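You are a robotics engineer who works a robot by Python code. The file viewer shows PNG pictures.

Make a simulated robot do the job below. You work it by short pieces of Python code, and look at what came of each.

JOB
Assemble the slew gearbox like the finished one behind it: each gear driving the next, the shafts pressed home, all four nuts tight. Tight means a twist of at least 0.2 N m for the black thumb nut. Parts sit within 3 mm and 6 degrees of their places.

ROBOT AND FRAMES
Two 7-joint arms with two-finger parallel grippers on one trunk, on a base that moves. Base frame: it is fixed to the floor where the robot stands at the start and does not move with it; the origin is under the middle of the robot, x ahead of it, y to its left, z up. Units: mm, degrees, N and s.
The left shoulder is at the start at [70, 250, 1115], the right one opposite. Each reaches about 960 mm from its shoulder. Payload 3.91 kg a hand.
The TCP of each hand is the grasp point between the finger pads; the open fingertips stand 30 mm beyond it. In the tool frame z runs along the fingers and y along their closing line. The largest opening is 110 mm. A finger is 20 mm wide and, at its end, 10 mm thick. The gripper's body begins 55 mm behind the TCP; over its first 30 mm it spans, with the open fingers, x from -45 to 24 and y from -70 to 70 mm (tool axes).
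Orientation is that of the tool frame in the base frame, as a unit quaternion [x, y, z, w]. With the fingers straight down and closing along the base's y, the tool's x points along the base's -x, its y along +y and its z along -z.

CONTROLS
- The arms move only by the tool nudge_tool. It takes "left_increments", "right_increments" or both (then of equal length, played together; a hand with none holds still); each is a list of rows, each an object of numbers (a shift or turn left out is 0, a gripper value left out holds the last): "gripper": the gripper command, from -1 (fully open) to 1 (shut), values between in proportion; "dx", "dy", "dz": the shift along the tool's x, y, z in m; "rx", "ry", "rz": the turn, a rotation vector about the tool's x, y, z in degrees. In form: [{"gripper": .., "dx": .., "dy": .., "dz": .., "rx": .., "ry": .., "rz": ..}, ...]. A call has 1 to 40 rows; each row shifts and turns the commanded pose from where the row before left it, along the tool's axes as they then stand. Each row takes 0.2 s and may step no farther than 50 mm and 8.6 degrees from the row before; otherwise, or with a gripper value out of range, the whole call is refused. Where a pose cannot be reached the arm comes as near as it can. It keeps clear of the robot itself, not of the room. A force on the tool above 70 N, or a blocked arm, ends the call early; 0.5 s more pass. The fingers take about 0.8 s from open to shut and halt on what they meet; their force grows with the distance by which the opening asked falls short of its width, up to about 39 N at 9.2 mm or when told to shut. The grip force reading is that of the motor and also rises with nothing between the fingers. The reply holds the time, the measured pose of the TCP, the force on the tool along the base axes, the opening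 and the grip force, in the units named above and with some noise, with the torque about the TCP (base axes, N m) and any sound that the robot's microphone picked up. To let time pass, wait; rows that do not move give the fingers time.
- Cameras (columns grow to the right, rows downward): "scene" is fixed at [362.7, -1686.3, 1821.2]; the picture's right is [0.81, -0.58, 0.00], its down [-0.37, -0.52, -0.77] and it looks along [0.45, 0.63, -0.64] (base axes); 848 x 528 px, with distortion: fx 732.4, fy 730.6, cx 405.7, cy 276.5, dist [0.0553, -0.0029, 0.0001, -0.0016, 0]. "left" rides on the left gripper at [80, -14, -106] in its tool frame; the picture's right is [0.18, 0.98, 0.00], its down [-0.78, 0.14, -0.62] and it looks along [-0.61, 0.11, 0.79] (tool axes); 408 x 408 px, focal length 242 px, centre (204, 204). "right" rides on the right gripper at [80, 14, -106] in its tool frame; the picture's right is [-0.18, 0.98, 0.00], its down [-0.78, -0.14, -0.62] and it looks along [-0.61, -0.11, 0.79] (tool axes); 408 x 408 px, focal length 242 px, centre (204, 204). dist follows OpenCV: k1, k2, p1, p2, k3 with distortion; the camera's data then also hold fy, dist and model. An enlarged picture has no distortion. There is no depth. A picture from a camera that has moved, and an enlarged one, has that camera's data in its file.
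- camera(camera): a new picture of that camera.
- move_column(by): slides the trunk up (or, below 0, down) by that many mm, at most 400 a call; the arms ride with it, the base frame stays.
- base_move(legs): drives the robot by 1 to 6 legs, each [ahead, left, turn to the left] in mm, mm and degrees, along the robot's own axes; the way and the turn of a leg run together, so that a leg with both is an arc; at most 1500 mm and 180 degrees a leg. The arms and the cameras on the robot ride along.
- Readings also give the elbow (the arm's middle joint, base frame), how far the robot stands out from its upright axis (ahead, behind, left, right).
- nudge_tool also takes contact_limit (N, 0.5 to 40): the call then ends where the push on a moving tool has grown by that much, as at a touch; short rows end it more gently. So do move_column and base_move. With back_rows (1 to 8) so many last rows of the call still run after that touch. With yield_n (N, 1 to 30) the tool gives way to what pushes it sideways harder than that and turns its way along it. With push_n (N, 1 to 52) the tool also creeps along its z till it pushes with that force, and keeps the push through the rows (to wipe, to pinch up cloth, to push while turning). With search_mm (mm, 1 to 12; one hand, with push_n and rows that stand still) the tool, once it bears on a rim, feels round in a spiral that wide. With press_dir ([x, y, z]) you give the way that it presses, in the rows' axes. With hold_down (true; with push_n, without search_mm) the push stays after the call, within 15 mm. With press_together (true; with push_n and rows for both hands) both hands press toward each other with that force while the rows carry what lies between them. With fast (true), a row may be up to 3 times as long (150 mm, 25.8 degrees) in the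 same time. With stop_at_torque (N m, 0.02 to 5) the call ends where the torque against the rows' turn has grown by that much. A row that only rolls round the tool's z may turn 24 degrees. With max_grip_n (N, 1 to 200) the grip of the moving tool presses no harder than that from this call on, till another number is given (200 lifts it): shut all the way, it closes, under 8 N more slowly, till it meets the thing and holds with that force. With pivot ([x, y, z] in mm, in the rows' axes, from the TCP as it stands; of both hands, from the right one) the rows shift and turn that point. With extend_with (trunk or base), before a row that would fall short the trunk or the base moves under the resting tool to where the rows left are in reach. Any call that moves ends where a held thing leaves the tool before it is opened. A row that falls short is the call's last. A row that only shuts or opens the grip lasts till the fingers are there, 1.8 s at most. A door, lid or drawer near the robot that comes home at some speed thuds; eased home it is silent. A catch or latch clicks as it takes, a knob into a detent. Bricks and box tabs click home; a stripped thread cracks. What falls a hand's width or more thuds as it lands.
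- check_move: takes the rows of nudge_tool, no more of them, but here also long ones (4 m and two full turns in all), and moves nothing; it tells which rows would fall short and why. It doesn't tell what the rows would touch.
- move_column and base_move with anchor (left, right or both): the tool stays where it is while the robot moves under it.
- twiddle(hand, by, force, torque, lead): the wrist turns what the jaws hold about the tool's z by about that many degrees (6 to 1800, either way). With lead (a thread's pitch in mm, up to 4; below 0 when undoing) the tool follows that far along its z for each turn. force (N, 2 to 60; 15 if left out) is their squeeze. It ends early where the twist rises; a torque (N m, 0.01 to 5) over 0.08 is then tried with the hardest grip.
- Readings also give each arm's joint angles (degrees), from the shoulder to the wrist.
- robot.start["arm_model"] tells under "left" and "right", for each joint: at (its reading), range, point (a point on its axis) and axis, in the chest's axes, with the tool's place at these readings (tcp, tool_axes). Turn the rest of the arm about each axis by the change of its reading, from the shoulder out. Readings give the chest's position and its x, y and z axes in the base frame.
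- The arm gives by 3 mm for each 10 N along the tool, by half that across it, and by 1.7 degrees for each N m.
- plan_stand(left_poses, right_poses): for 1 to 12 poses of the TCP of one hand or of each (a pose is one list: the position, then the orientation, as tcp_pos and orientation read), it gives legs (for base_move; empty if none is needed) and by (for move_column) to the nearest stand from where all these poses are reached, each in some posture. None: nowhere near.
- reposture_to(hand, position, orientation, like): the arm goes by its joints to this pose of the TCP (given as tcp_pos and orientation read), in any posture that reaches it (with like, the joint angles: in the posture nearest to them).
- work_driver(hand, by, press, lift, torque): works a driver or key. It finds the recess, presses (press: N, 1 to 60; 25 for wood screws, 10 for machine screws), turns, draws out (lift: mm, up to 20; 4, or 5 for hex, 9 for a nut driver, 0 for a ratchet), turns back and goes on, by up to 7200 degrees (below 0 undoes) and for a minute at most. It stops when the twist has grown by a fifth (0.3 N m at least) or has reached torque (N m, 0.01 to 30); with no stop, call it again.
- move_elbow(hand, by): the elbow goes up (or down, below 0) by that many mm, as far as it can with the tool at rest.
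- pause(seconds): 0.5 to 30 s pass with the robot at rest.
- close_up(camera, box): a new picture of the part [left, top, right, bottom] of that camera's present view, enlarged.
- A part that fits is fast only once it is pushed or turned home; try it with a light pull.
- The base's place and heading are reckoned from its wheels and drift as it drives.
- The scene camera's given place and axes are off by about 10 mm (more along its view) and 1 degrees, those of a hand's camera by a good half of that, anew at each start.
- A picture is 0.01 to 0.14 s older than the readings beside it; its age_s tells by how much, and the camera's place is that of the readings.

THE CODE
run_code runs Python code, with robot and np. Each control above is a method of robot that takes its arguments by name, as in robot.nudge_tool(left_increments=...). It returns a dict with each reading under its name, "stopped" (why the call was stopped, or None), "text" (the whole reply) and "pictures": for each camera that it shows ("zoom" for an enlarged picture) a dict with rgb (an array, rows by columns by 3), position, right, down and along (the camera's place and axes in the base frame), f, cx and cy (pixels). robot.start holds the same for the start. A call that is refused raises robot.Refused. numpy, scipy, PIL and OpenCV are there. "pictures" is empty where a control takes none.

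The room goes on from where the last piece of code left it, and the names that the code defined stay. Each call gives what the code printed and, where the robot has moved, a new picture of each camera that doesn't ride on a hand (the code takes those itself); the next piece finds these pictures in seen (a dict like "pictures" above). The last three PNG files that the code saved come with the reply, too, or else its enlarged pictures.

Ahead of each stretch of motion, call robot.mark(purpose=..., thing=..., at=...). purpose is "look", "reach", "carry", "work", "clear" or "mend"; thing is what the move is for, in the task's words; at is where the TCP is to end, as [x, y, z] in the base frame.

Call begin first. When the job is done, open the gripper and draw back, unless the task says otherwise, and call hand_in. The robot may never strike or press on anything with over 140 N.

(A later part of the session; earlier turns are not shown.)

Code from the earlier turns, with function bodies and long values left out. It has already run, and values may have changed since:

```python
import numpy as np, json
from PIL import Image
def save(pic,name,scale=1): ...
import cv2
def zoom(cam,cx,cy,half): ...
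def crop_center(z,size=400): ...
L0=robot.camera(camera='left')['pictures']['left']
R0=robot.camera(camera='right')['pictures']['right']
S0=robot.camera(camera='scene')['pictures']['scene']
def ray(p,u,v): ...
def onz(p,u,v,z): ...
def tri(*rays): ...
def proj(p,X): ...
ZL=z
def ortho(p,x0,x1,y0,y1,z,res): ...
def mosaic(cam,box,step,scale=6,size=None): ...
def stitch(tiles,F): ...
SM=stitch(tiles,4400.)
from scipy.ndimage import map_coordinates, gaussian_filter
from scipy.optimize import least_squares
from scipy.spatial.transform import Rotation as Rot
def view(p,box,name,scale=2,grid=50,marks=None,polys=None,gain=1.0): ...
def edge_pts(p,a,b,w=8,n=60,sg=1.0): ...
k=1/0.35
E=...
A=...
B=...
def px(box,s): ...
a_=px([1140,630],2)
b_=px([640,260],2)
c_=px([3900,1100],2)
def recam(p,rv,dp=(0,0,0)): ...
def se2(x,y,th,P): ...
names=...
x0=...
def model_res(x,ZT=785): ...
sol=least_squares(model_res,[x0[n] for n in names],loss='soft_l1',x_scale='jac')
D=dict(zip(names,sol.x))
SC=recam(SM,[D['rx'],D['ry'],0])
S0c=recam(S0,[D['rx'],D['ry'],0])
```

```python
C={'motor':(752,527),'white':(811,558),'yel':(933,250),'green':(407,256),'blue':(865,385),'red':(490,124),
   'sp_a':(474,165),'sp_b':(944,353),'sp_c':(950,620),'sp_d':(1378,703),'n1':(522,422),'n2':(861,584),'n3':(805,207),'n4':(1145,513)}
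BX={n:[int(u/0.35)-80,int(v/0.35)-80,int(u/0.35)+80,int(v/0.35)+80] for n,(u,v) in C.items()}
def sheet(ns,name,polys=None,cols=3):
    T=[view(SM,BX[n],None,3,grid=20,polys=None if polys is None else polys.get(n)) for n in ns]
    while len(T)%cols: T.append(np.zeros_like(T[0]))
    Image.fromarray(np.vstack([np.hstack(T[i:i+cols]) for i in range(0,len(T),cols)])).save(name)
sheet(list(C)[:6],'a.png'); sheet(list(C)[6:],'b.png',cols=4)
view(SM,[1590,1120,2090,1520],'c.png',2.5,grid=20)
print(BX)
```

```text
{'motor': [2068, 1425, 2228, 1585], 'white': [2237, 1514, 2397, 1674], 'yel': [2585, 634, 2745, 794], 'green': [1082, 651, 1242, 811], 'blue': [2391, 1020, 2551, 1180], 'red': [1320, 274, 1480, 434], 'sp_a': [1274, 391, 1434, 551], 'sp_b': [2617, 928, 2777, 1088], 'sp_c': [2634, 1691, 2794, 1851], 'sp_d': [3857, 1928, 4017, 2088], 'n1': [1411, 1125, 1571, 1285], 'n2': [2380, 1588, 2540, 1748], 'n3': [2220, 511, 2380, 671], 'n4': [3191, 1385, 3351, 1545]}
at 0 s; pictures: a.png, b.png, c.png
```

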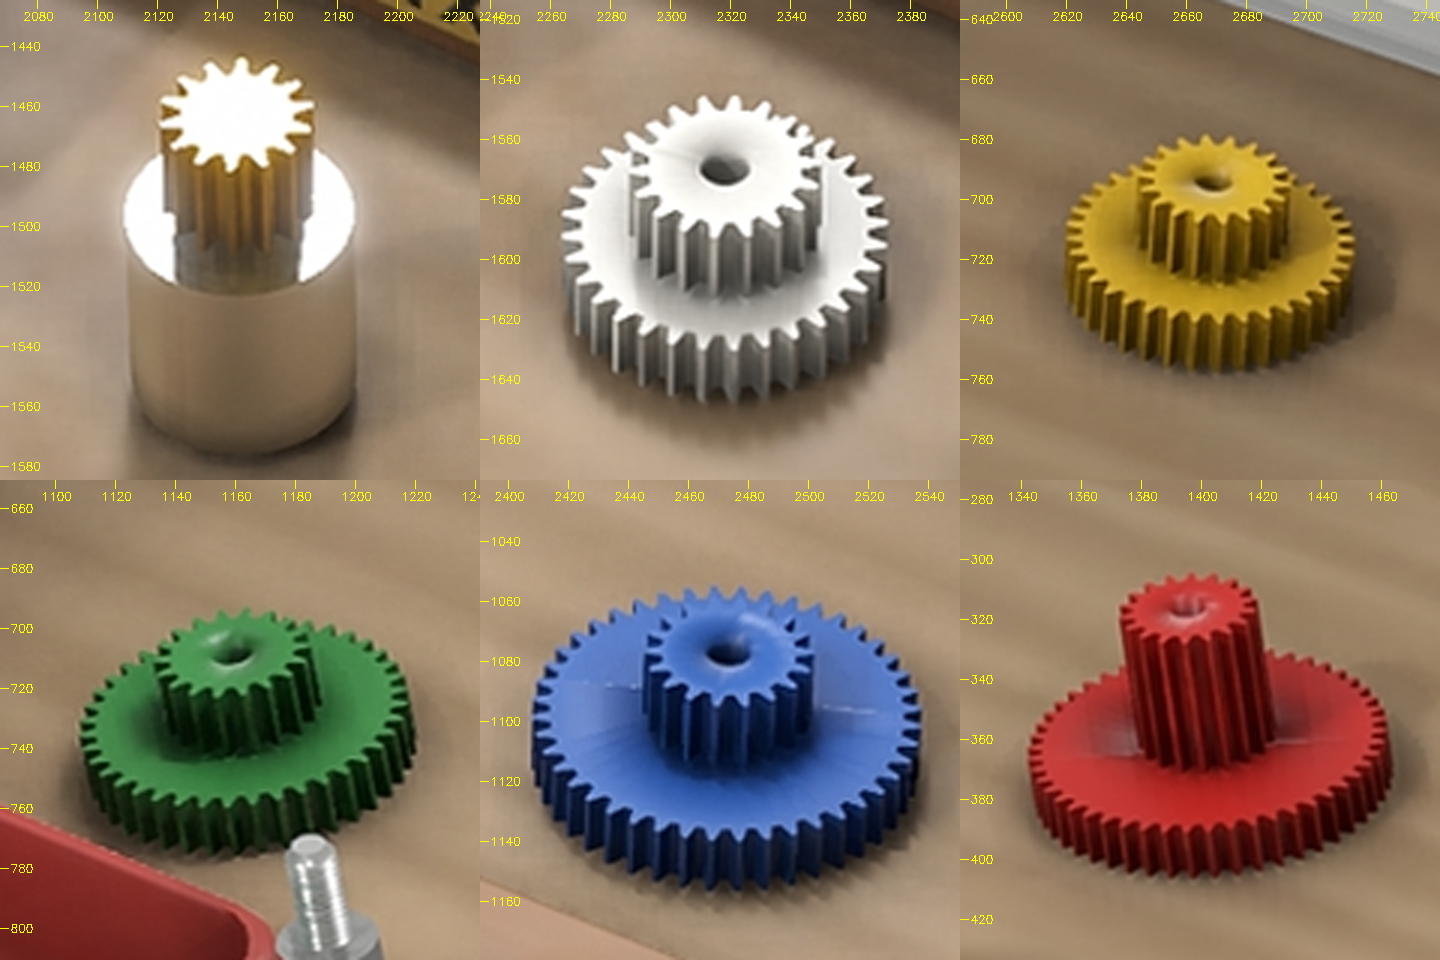

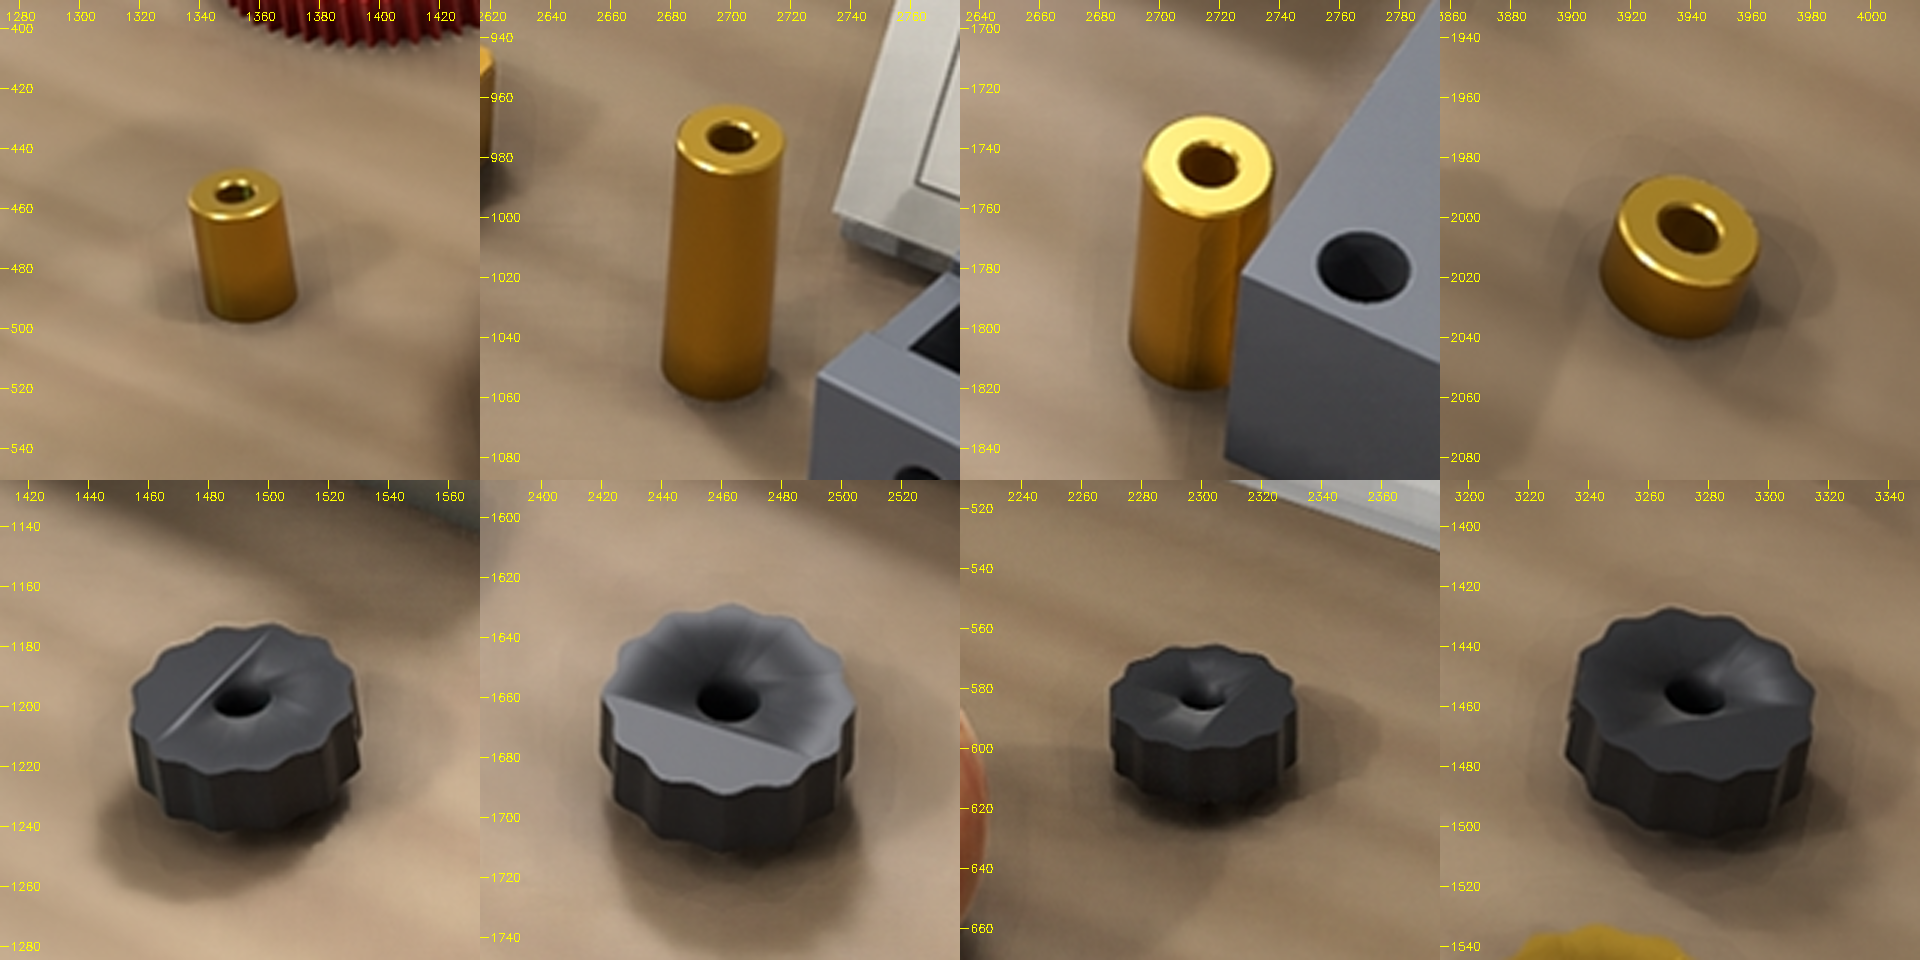

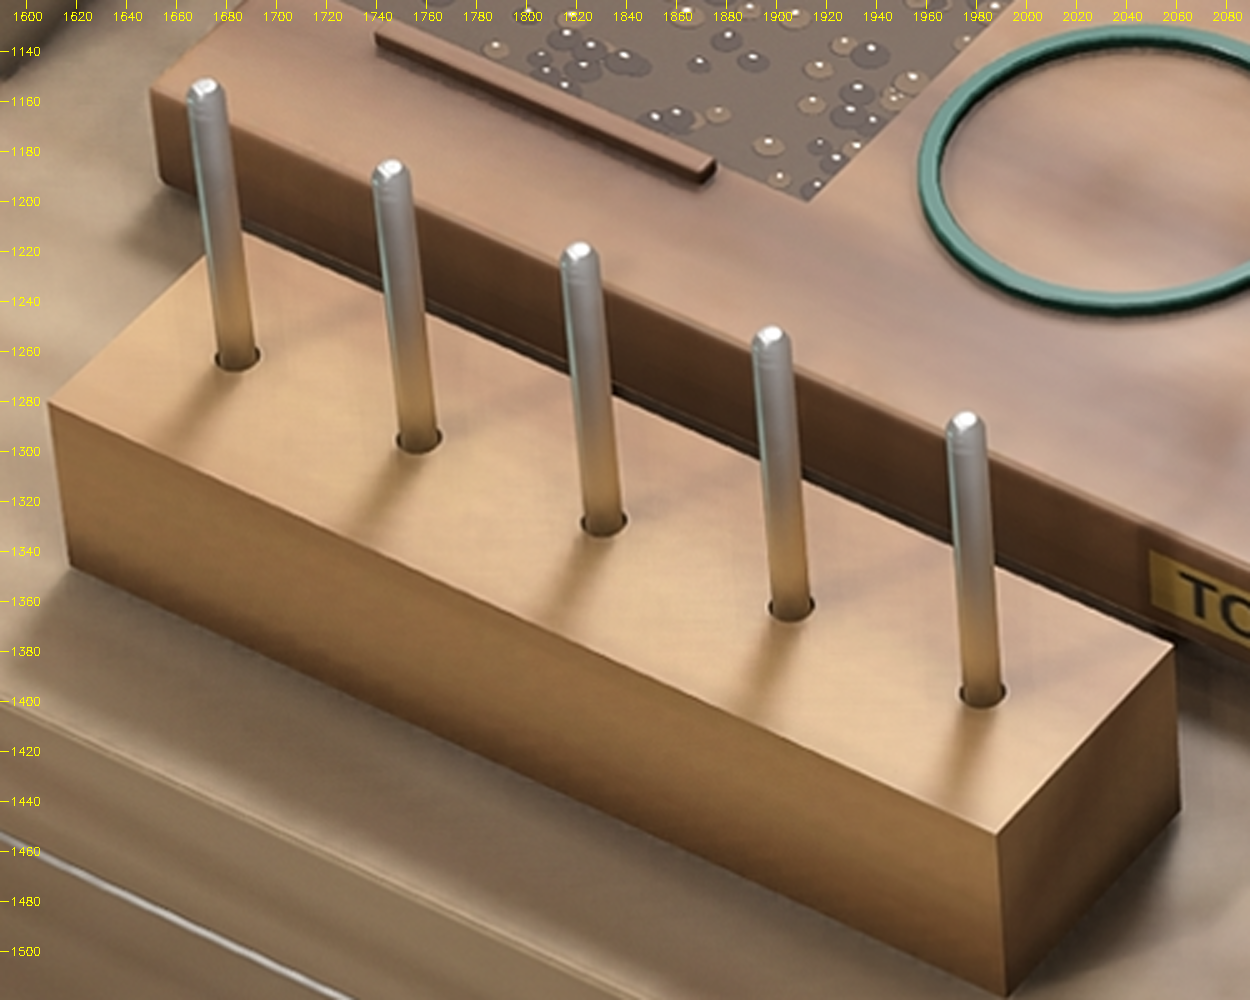

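```python
def circ(c,r,n=72):
    t=np.linspace(0,2*np.pi,n); return np.stack([c[0]+r*np.cos(t),c[1]+r*np.sin(t),np.full(n,c[2])],1)
def tile(n,ns,cols):
    i=ns.index(n); ox,oy=(i%cols)*480,(i//cols)*480
    f=px(BX[n],3); return lambda x,y:f(x-ox,y-oy)
ns1=list(C)[:6]; ns2=list(C)[6:]
# top centre, top left/right x, wheel-top left/right x, wheel-top front y, bottom front y
G={'motor':((237,114),(160,315),(123,356),294,455),'white':((725,170),(630,822),(561,888),349,402),'yel':((1213,181),(1137,1290),(1065,1356),323,372),
   'green':((231,651),(153,315),(80,412),807,855),'blue':((728,652),(643,814),(531,923),840,889),'red':((1188,608),(1120,1258),(1028,1388),835,877)}
PART={}
for n,(tc,tw,ww,wf,bf) in G.items():
    T=tile(n,ns1,3)
    def res(x):
        X,Y,h,rp,rw,hw=x; r=list(proj(SC,[X,Y,785+h])-T(*tc))
        q=proj(SC,circ([X,Y,785+h],rp,360)); r+=[np.ptp(q[:,0])-(tw[1]-tw[0])/3]
        q=proj(SC,circ([X,Y,785+hw],rw,360)); r+=[q[:,0].min()-T(ww[0],0)[0],q[:,0].max()-T(ww[1],0)[0],q[:,1].max()-T(0,wf)[1]]
        q=proj(SC,circ([X,Y,785],rw,360)); r+=[q[:,1].max()-T(0,bf)[1]]
        return r
    P0=onz(SC,*T(*tc),785+18); s=least_squares(res,[P0[0],P0[1],18,10,20,8]); PART[n]=s.x; print(n,s.x,np.round(s.fun,1))
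S={'sp_a':((235,193),(188,283),322),'sp_b':((731,138),(675,785),400),'sp_c':((1209,164),(1143,1274),389),'sp_d':((1688,228),(1616,1759),338)}
for n,(tc,tw,bf) in S.items():
    T=tile(n,ns2,4)
    def res(x):
        X,Y,h,rp=x; r=list(proj(SC,[X,Y,785+h])-T(*tc))
        q=proj(SC,circ([X,Y,785+h],rp,360)); r+=[np.ptp(q[:,0])-(tw[1]-tw[0])/3]
        q=proj(SC,circ([X,Y,785],rp,360)); r+=[q[:,1].max()-T(0,bf)[1]]
        return r
    P0=onz(SC,*T(*tc),785+18); s=least_squares(res,[P0[0],P0[1],18,6]); PART[n]=s.x; print(n,s.x)
N={'n1':((243,699),(131,359),773,832),'n2':((728,700),(602,856),794,853),'n3':((1203,697),(1109,1298),750,803),'n4':((1695,695),(1573,1816),779,836)}
for n,(tc,tw,tf,bf) in N.items():
    T=tile(n,ns2,4); P=onz(SC,*T(*tc),785+15)
    def res(x):
        rp,hb=x
        q=proj(SC,circ(P,rp,360)); r=[np.ptp(q[:,0])-(tw[1]-tw[0])/3]; a=q[:,1].max()
        q=proj(SC,circ(P-[0,0,hb],rp,360)); r+=[q[:,1].max()-a-(bf-tf)/3]; return r
    s=least_squares(res,[12,9]); PART[n]=np.r_[P[:2],15,s.x]; print(n,PART[n])
c_2=px([1590,1120],2.5)
def vert(top,bot,zb):
    B=onz(SC,*bot,zb); s=least_squares(lambda h:proj(SC,B+[0,0,h[0]])-top,[30]); return B,s.x[0],s.fun
for t,b in [((48,403),(70,565)),((997,834),(1006,997)),((1173,646),(1181,808))]: print('block',vert(c_2(*t),c_2(*b),785))
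SHT=[(205,86),(392,167),(579,250),(771,334),(965,419)]; SHB=[(237,356),(419,438),(604,521),(791,606),(982,693)]
for t,b in zip(SHT,SHB): print('shaft',vert(c_2(*t),c_2(*b),785+28))
```

```text
motor [ 886.55 -855.72   38.95    8.16   12.34   24.62] [-0.1  0.   0.   0.   0.  -0.  -0. ]
white [ 916.24 -907.85   16.86   10.07   17.23    8.15] [-0.1 -0.   0.   0.   0.   0.  -0. ]
yel [1304.01 -601.11   17.18   10.14   19.36    8.03] [ 0.3  0.   0.  -0.1 -0.1 -0.   0. ]
green [ 808.8  -266.91   17.56   10.42   21.42    7.74] [ 0.7 -0.1  0.  -0.3 -0.4  0.1  0. ]
blue [1099.58 -744.32   16.92   10.17   23.4     7.72] [ 0.2  0.   0.  -0.1 -0.1 -0.  -0. ]
red [1010.31  -67.74   29.9    10.02   26.33    7.19] [ 0.1 -0.  -0.  -0.  -0.   0.   0. ]
sp_a [ 951.96 -141.49   17.44    6.66]
sp_b [1187.41 -762.66   35.68    6.6 ]
sp_c [  967.45 -1042.2     26.6      6.53]
sp_d [ 1205.53 -1309.62     8.29     6.64]
n1 [ 784.69 -599.15   15.     12.97    9.16]
n2 [ 931.68 -963.12   15.     13.07    9.01]
n3 [1230.63 -450.13   15.     12.99    8.76]
n4 [ 1200.7  -1044.39    15.      13.       8.77]
block (array([ 791.46, -674.66,  785.  ]), np.float64(29.91187534990763), array([-0.01,  0.  ]))
block (array([ 852.19, -815.55,  785.  ]), np.float64(29.872005874028424), array([-0.53,  0.03]))
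block (array([ 889.25, -799.67,  785.  ]), np.float64(29.804031984930994), array([ 0.09, -0.  ]))
shaft (array([ 817.38, -679.12,  813.  ]), np.float64(48.33442967877376), array([-0.23,  0.03]))
shaft (array([ 829.39, -707.12,  813.  ]), np.float64(48.39398574270032), array([-0.79,  0.08]))
shaft (array([ 841.44, -735.07,  813.  ]), np.float64(48.34155377452361), array([-0.08,  0.01]))
shaft (array([ 853.31, -763.03,  813.  ]), np.float64(48.417332599303585), array([-0.55,  0.04]))
shaft (array([ 865.21, -791.14,  813.  ]), np.float64(48.699574887053195), array([-0.18,  0.01]))
at 0 s; pictures: none, as the robot has not moved
```

```python
TH=23.0
def toT(P):
    c,s=np.cos(np.radians(TH)),np.sin(np.radians(TH)); return np.array([P[0]*c+P[1]*s,-P[0]*s+P[1]*c])
def fromT(a,l):
    c,s=np.cos(np.radians(TH)),np.sin(np.radians(TH)); return np.array([a*c-l*s,a*s+l*c])
for n,v in PART.items(): print(n,toT(v))
print('housing',toT([D['hx'],D['hy']]),'cover',toT([D['cx'],D['cy']]),'model',toT([D['mx'],D['my']]))
print('front edge',toT(onz(SC,110,702,785)),toT(onz(SC,3600,2345,785)),'back',toT(onz(SC,*E['back'][0],785)),toT(onz(SC,*E['back'][1],785)))
print('shelf gear',tri(ray(R0,353,186),ray(SC,438/.35,474/.35)))
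print('shelf corner',toT(onz(SC,262/.35,482/.35,300)),'leg',toT(onz(SC,250/.35,690/.35,0)))
print('poster bottom',toT(onz(SC,958/.35,350/.35,785)),toT(onz(SC,1356/.35,497/.35,785)),'back foot',toT(onz(SC,1410/.35,388/.35,785)),'poster2',toT(onz(SC,1513/.35,600/.35,785)))
for zz in (950,1000,1020,1050): print(zz,toT(onz(SC,1040/.35,68/.35,zz)),toT(onz(SC,1470/.35,190/.35,zz)),toT(onz(S0c,802,239,zz)))
def Rdown(psi,tilt=0):
    p=np.radians(psi); R=np.array([[-np.cos(p),-np.sin(p),0],[-np.sin(p),np.cos(p),0],[0,0,-1.]])
    return R@Rot.from_euler('y',-tilt,degrees=True).as_matrix()
def quat(R): return Rot.from_matrix(R).as_quat().tolist()
print(Rdown(0,15)[:,2])
AM=robot.start['arm_model']
def fk(hand,q,pts=False):
    m=AM[hand]; R=np.eye(3); t=np.zeros(3); out=[]
    for i in range(7):
        p=np.array(m['point'][i]); ax=np.array(m['axis'][i]); ax/=np.linalg.norm(ax); out.append(R@p+t)
        Ri=Rot.from_rotvec(ax*np.radians(q[i]-m['at'][i])).as_matrix()
        t=t+R@(p-Ri@p); R=R@Ri
    P=R@np.array(m['tcp'])+t; RR=R@np.array(m['tool_axes']).T
    return (P,RR,np.array(out)) if pts else (P,RR)
for h in('left','right'): print(fk(h,[0,0,0,0,0,0,0],True)); print(fk(h,[60,30,-50,80,-40,60,0],True))
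LP=[list(PART[n][:2])+[825]+quat(Rdown(23)) for n in ['red','sp_a','green','n3','n1']]+[[D['hx'],D['hy'],900]+quat(Rdown(23)),[865,-791,880]+quat(Rdown(23))]
RP=[list(PART[n][:2])+[825]+quat(Rdown(23)) for n in ['yel','motor','sp_d','sp_c','n4']]+[[D['hx'],D['hy'],900]+quat(Rdown(23)),[D['cx'],D['cy'],830]+quat(Rdown(23))]
LP=[[float(x) for x in p] for p in LP];RP=[[float(x) for x in p] for p in RP]
print(robot.plan_stand(left_poses=LP,right_poses=RP)['text'])
```

```text
motor [  481.72 -1134.1 ]
white [  488.68 -1193.69]
yel [  965.47 -1062.85]
green [ 640.21 -561.72]
blue [  721.34 -1114.79]
red [ 903.53 -457.11]
sp_a [ 821.  -502.2]
sp_b [  795.02 -1165.98]
sp_c [  483.32 -1337.36]
sp_d [  597.99 -1676.55]
n1 [ 488.2  -858.12]
n2 [  481.29 -1250.6 ]
n3 [ 956.92 -895.19]
n4 [  697.18 -1430.51]
housing [ 588.04 -761.46] cover [  901.13 -1666.91] model [ 656.21 -423.45]
front edge [ 437.08 -184.07] [  442.94 -1630.36] back [1021.7 -207.1] [ 1028.46 -1738.55]
shelf gear (array([843.7 , -93.84, 289.96]), [1.27, 1.27])
shelf corner [ 592.3  -225.37] leg [ 458.45 -249.9 ]
poster bottom [  828.5  -1166.01] [  833.65 -1589.91] back foot [ 1020.98 -1590.82] poster2 [  779.29 -1746.62]
950 [ 1146.97 -1093.87] [ 1151.99 -1575.76] [ 1096.66 -1752.4 ]
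1000 [ 1062.49 -1128.31] [ 1067.22 -1582.55] [ 1015.07 -1749.05]
1020 [ 1028.69 -1142.09] [ 1033.32 -1585.26] [  982.43 -1747.71]
1050 [  978.   -1162.75] [  982.46 -1589.33] [  933.47 -1745.7 ]
[ 0.26  0.   -0.97]
(array([  69.45,  250.3 , -959.85]), array([[-1.,  0.,  0.],
       [-0.,  1., -0.],
       [-0., -0., -1.]]), array([[  66.  ,  176.1 ,    0.3 ],
       [  66.01,  251.7 ,    0.18],
       [  66.43,  251.55, -119.87],
       [  87.44,  251.11, -399.79],
       [  67.87,  250.93, -518.19],
       [  68.83,  250.5 , -769.84],
       [  69.02,  250.46, -824.84]]))
(array([661.57,  51.55, -66.18]), array([[ 0.94, -0.33, -0.09],
       [-0.08,  0.04, -1.  ],
       [ 0.33,  0.94,  0.01]]), array([[  66.  ,  176.1 ,    0.3 ],
       [  66.01,  251.7 ,    0.2 ],
       [ 156.21,  311.68,  -51.56],
       [ 379.69,  438.2 , -164.91],
       [ 483.62,  383.35, -140.58],
       [ 677.97,  240.83,  -68.13],
       [ 673.21,  186.04,  -67.56]]))
(array([  69.45, -249.59, -959.17]), array([[-1., -0.,  0.],
       [-0.,  1., -0.],
       [-0., -0., -1.]]), array([[  66.  , -172.7 ,    0.8 ],
       [  66.08, -248.3 ,    0.88],
       [  66.48, -248.42, -119.14],
       [  87.49, -248.89, -399.05],
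       [  67.98, -249.04, -517.5 ],
       [  68.86, -249.35, -769.16],
       [  69.  , -249.4 , -824.17]]))
(array([661.77, -48.26, -66.13]), array([[ 0.94,  0.33, -0.09],
       [ 0.08,  0.03,  1.  ],
       [ 0.33, -0.95,  0.01]]), array([[  66.  , -172.7 ,    0.8 ],
       [  66.07, -248.3 ,    0.97],
       [ 156.28, -308.33,  -50.63],
       [ 379.76, -435.24, -163.53],
       [ 483.68, -380.24, -139.37],
       [ 678.09, -237.56,  -67.37],
       [ 673.4 , -182.76,  -67.03]]))
legs: None
by: None
at 0 s; pictures: scene
```

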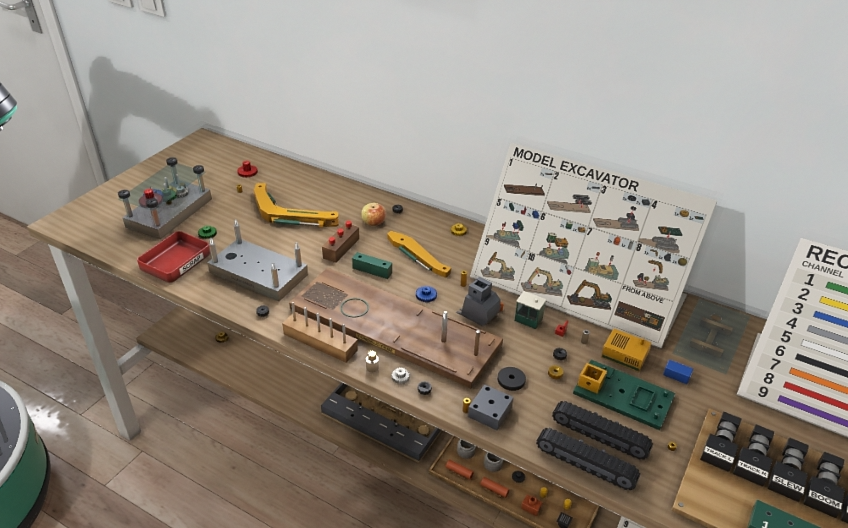

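```python
def P7(xy,z,R): return [float(xy[0]),float(xy[1]),float(z)]+quat(R)
def stand(L=None,R=None):
    kw={}
    if L: kw['left_poses']=L
    if R: kw['right_poses']=R
    r=robot.plan_stand(**kw)
    if r['legs'] is None: return None
    x=y=th=0
    for a,l,t in r['legs']:
        x+=a*np.cos(np.radians(th))-l*np.sin(np.radians(th)); y+=a*np.sin(np.radians(th))+l*np.cos(np.radians(th)); th+=t
    return r['legs'],r['by'],toT([x,y]),th
Rd=Rdown(23)
print(stand(L=[P7(PART['n3'],825,Rd)]))
print(stand(R=[P7(PART['yel'],825,Rd)]))
print(stand(R=[P7([D['cx'],D['cy']],825,Rd)]))
print(stand(L=LP))
print(stand(L=LP,R=RP[:-1]))
print(stand(L=LP[:3]+LP[4:],R=RP[1:-1]))
```

```text
([[450.0, -525.0, 0.0], [0.0, 0.0, -30.0]], 0.0, array([ 209.09, -659.09]), -30.0)
([[450.0, -450.0, 0.0], [0.0, 0.0, 60.0]], 0.0, array([ 238.4 , -590.06]), 60.0)
([[750.0, -1050.0, 0.0], [0.0, 0.0, 15.0]], 0.0, array([  280.11, -1259.58]), 15.0)
([[525.0, -600.0, 0.0]], 100.0, array([ 248.83, -757.44]), 0.0)
None
([[525.0, -825.0, 0.0], [0.0, 0.0, 15.0]], 0.0, array([ 160.91, -964.55]), 15.0)
at 0 s; pictures: scene
```

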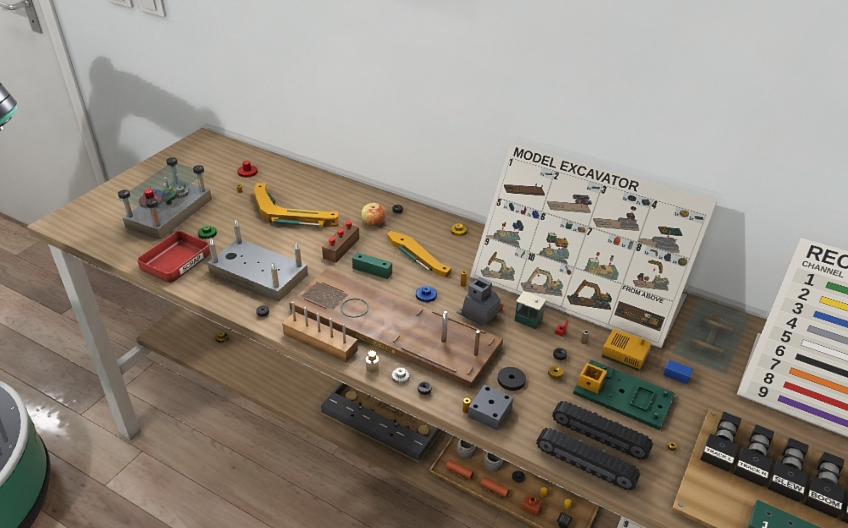

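```python
def cz(cam,box): return robot.close_up(camera=cam,box=[int(b) for b in box])['pictures']['zoom']
FZ={'l1':cz('left',[55,125,135,205]),'l2':cz('left',[270,160,350,240]),'r1':cz('right',[70,165,150,245]),'r2':cz('right',[275,140,355,220])}
T=[view(z,[0,0,408,408],None,2,grid=20,gain=1.3) for z in FZ.values()]
Image.fromarray(np.vstack([np.hstack(T[:2]),np.hstack(T[2:])])).save('a.png')
for k,z in FZ.items(): print(k,{a:b for a,b in z.items() if a!='rgb'})
r=robot.camera(camera='left'); print(r.keys()); print(r['text'])
```

```text
l1 {'position': array([ 338.2,  -80.3, 1246.7]), 'right': array([-0.18,  0.98,  0.  ]), 'down': array([0.78, 0.14, 0.61]), 'along': array([ 0.6 ,  0.11, -0.79]), 'f': 1233.6, 'cx': 759.9, 'cy': 402.9, 'age_s': 0.094}
l2 {'position': array([ 338.2,  -80.3, 1246.7]), 'right': array([-0.18,  0.98,  0.  ]), 'down': array([0.78, 0.14, 0.61]), 'along': array([ 0.6 ,  0.11, -0.79]), 'f': 1233.6, 'cx': -336.6, 'cy': 224.4, 'age_s': 0.094}
r1 {'position': array([ 128.2, -647.5, 1196.1]), 'right': array([0.18, 0.98, 0.  ]), 'down': array([ 0.78, -0.14,  0.61]), 'along': array([ 0.61, -0.11, -0.79]), 'f': 1233.6, 'cx': 683.4, 'cy': 198.9, 'age_s': 0.094}
r2 {'position': array([ 128.2, -647.5, 1196.1]), 'right': array([0.18, 0.98, 0.  ]), 'down': array([ 0.78, -0.14,  0.61]), 'along': array([ 0.61, -0.11, -0.79]), 'f': 1233.6, 'cx': -362.1, 'cy': 326.4, 'age_s': 0.094}
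dict_keys(['stopped', 'text', 'taken', 'pictures'])
taken
at 0 s; pictures: a.png
```

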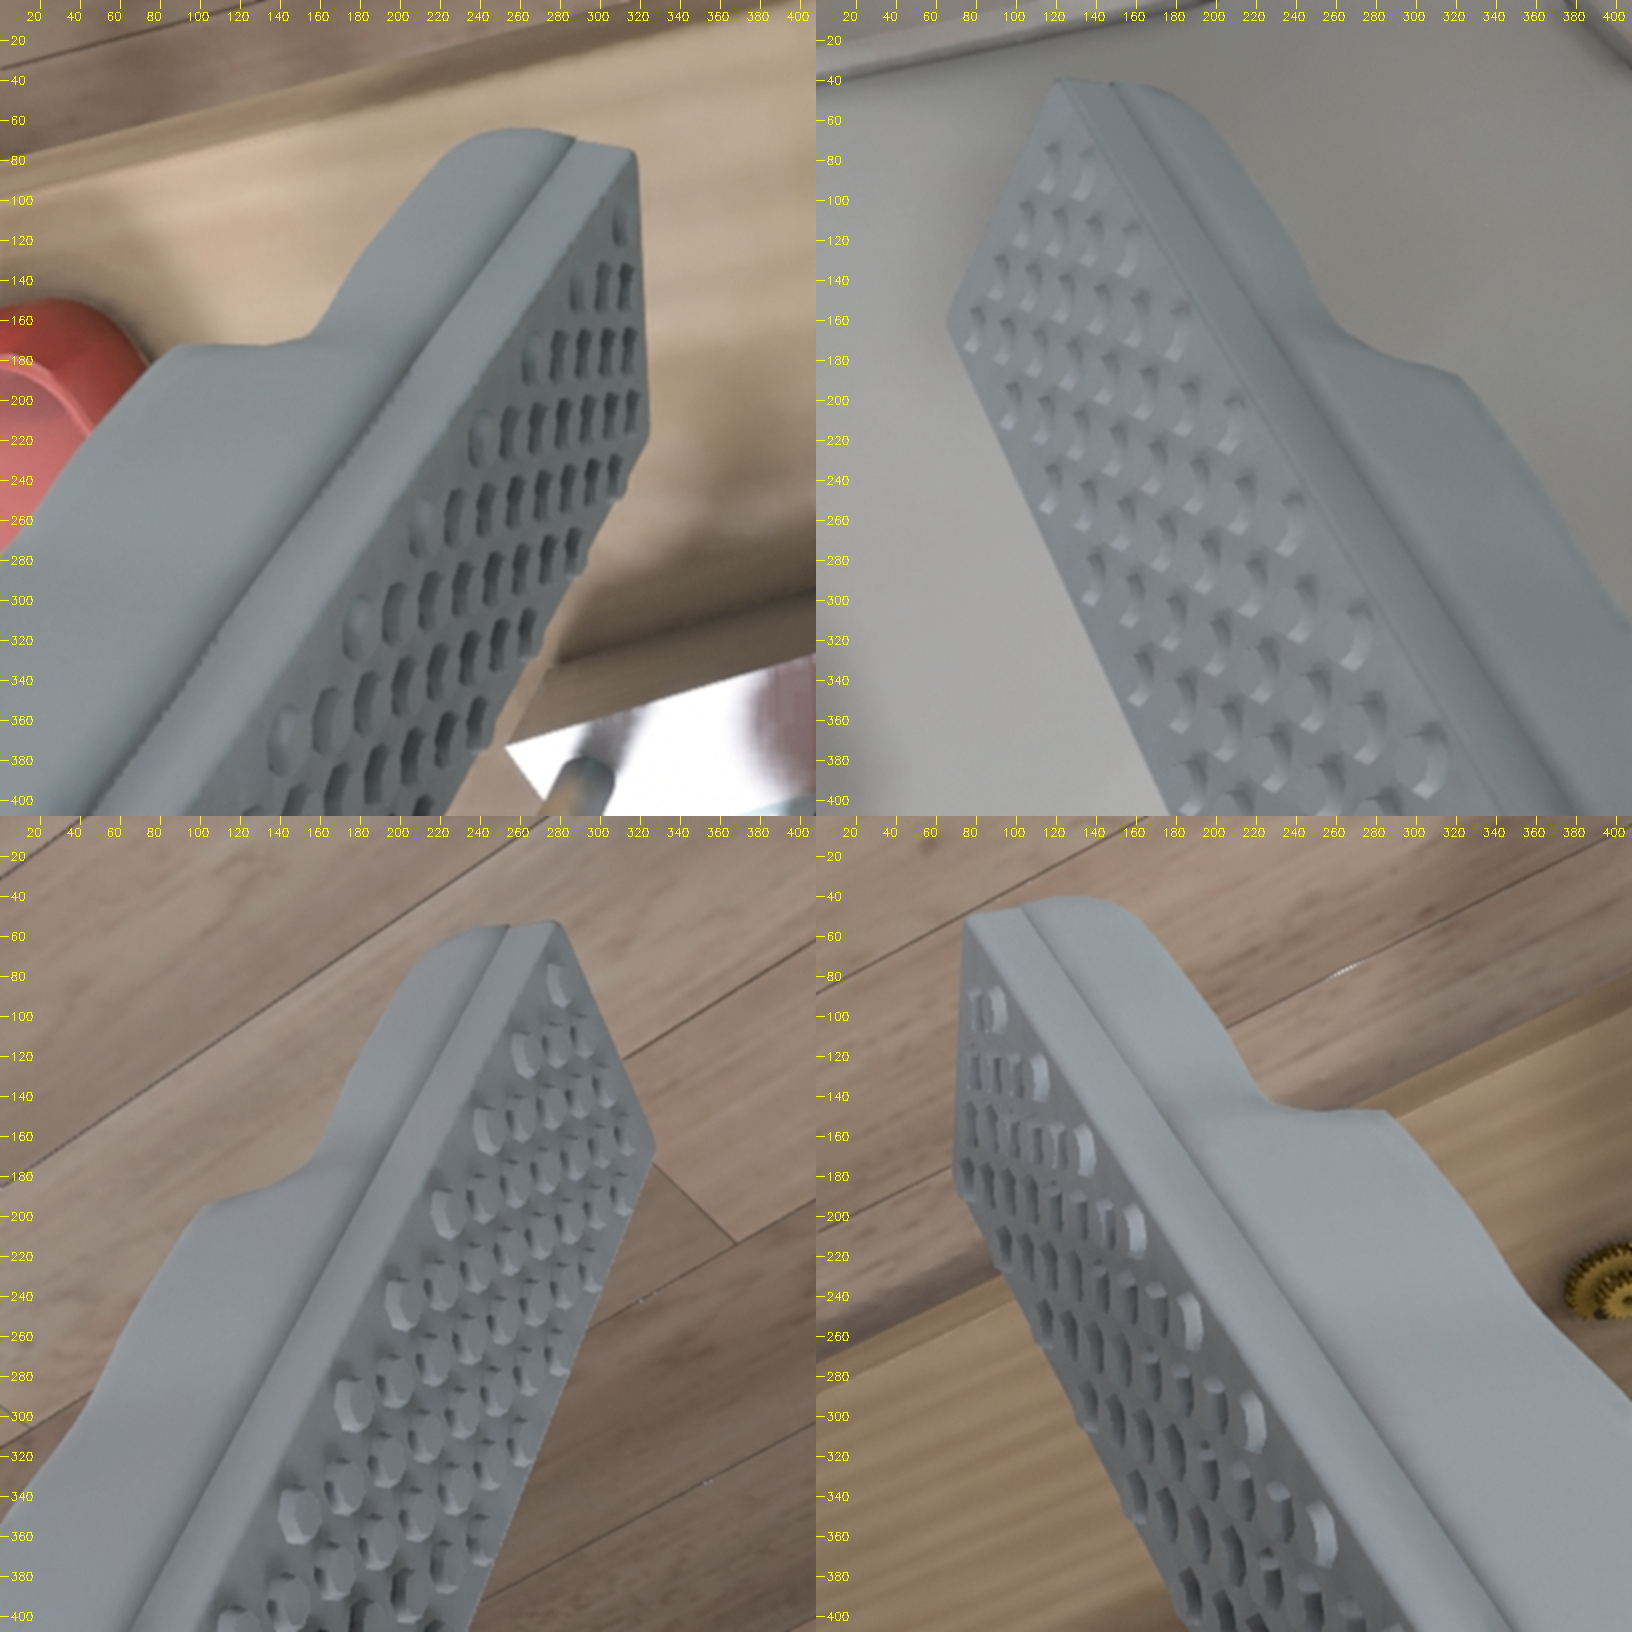

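```python
def fixc(p):
    q=dict(p); q['cx']=p['cx']-0.5; q['cy']=p['cy']-0.5; return q
def Rq(q): return Rot.from_quat(q).as_matrix()
NOM={}
for h,p in (('left',L0),('right',R0)):
    R=Rq(robot.start[h+'_orientation']); M=np.stack([p['right'],p['down'],p['along']],1)
    print(h,R.T@(p['position']-np.array(robot.start[h+'_tcp_pos'])),'\n',np.array2string(R.T@M,precision=4))
for h,s in (('left',-1),('right',1)):
    pos=np.array([80,14*s,-106.]); al=-pos/np.linalg.norm(pos); rt=np.cross([0,0,1.],-al*np.array([1,1,0])); rt/=np.linalg.norm(rt); dn=np.cross(al,rt)
    NOM[h]=(pos,np.stack([rt,dn,al],1)); print(np.array2string(NOM[h][1],precision=4))
def toolcam(h,p,cal):
    pos,M=NOM[h]; M=M@Rot.from_rotvec(np.radians(cal[3:6])).as_matrix()
    return dict(rgb=p.get('rgb'),position=pos+cal[:3],right=M[:,0],down=M[:,1],along=M[:,2],f=p['f'],cx=p['cx']-.5,cy=p['cy']-.5)
FE={}
spec={'l1':{'tip':((318.5,90),(324.5,205)),'far':((321,226),(228,400)),'near':((305,92),(95,400))},
      'l2':{'tip':((117,48),(70,150)),'far':((70,175),(174,400)),'near':((130,50),(345,400))},
      'r1':{'tip':((284,62),(324,155)),'far':((323,178),(238,400)),'near':((272,62),(95,400))},
      'r2':{'tip':((73,60),(68,172)),'far':((74,193),(183,400)),'near':((82,62),(293,400))}}
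T=[]
for k in spec:
    FE[k]={n:edge_pts(FZ[k],*ab,w=4,n=50) for n,ab in spec[k].items()}
    print(k,{n:(round(e[2],2),round(e[3],2)) for n,e in FE[k].items()})
    T.append(view(FZ[k],[0,0,408,408],None,2,grid=20,gain=1.3,polys=[e[:2] for e in FE[k].values()]))
Image.fromarray(np.vstack([np.hstack(T[:2]),np.hstack(T[2:])])).save('a.png')
def linedist(cam,A,B,uv):
    a,b=proj(cam,A),proj(cam,B); t=(b-a)/np.linalg.norm(b-a); return (uv[0]-a[0])*t[1]-(uv[1]-a[1])*t[0]
def finger_res(h,cal,w,d,zt=30):
    r=[]
    for k,s in ((h[0]+'1',-1),(h[0]+'2',1)):
        cam=toolcam(h,FZ[k],cal); y=s*(55+d)
        for n,(A,B) in {'tip':([w,y,zt],[-w,y,zt]),'far':([-w,y,zt],[-w,y,0]),'near':([w,y,zt],[w,y,0])}.items():
            for uv in FE[k][n][:2]: r.append(linedist(cam,A,B,uv))
    return np.array(r)
for h in('left','right'):
  for d in (0,0.5):
    s=least_squares(lambda x:finger_res(h,x[:6],x[6],d),np.r_[np.zeros(6),10]); print(h,d,s.x,np.round(s.fun,1))
```

```text
left [  80.71  -13.19 -105.97] 
 [[ 0.1774 -0.7758 -0.6056]
 [ 0.9841  0.1399  0.1088]
 [ 0.0003 -0.6153  0.7883]]
right [  78.71   13.91 -105.22] 
 [[-0.178  -0.7748 -0.6067]
 [ 0.984  -0.14   -0.11  ]
 [ 0.0002 -0.6165  0.7873]]
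[[ 0.1724 -0.7819 -0.5991]
 [ 0.985   0.1368  0.1048]
 [-0.     -0.6082  0.7938]]
[[-0.1724 -0.7819 -0.5991]
 [ 0.985  -0.1368 -0.1048]
 [ 0.     -0.6082  0.7938]]
l1 {'tip': (np.float64(0.08), np.float64(1.0)), 'far': (np.float64(0.14), np.float64(0.72)), 'near': (np.float64(0.2), np.float64(1.0))}
l2 {'tip': (np.float64(0.21), np.float64(0.96)), 'far': (np.float64(0.07), np.float64(1.0)), 'near': (np.float64(0.43), np.float64(0.72))}
r1 {'tip': (np.float64(0.08), np.float64(1.0)), 'far': (np.float64(0.14), np.float64(1.0)), 'near': (np.float64(0.25), np.float64(0.96))}
r2 {'tip': (np.float64(0.12), np.float64(1.0)), 'far': (np.float64(0.18), np.float64(0.76)), 'near': (np.float64(0.14), np.float64(0.94))}
left 0 [-5.49 -2.3  -0.37 -0.27  0.59  0.17  9.6 ] [-0.1  0.4  0.3  0.6 -0.9 -0.2  0.6 -0.5  1.1 -0.3 -1.2  0.2]
left 0.5 [-4.81 -2.45 -1.61 -0.27  0.59  0.17  9.69] [-0.1  0.4  0.3  0.6 -0.9 -0.2  0.6 -0.5  1.1 -0.3 -1.2  0.2]
right 0 [ 4.28  0.08 -6.83 -0.22 -0.33 -0.14  9.64] [ 0.1  0.   0.2  0.2 -0.4 -0.1  0.2 -0.   0.1  0.4 -0.5 -0.2]
right 0.5 [ 5.05  0.21 -8.13 -0.22 -0.33 -0.14  9.73] [ 0.1  0.   0.2  0.2 -0.4 -0.1  0.2 -0.   0.1  0.4 -0.5 -0.2]
at 0 s; pictures: a.png
```

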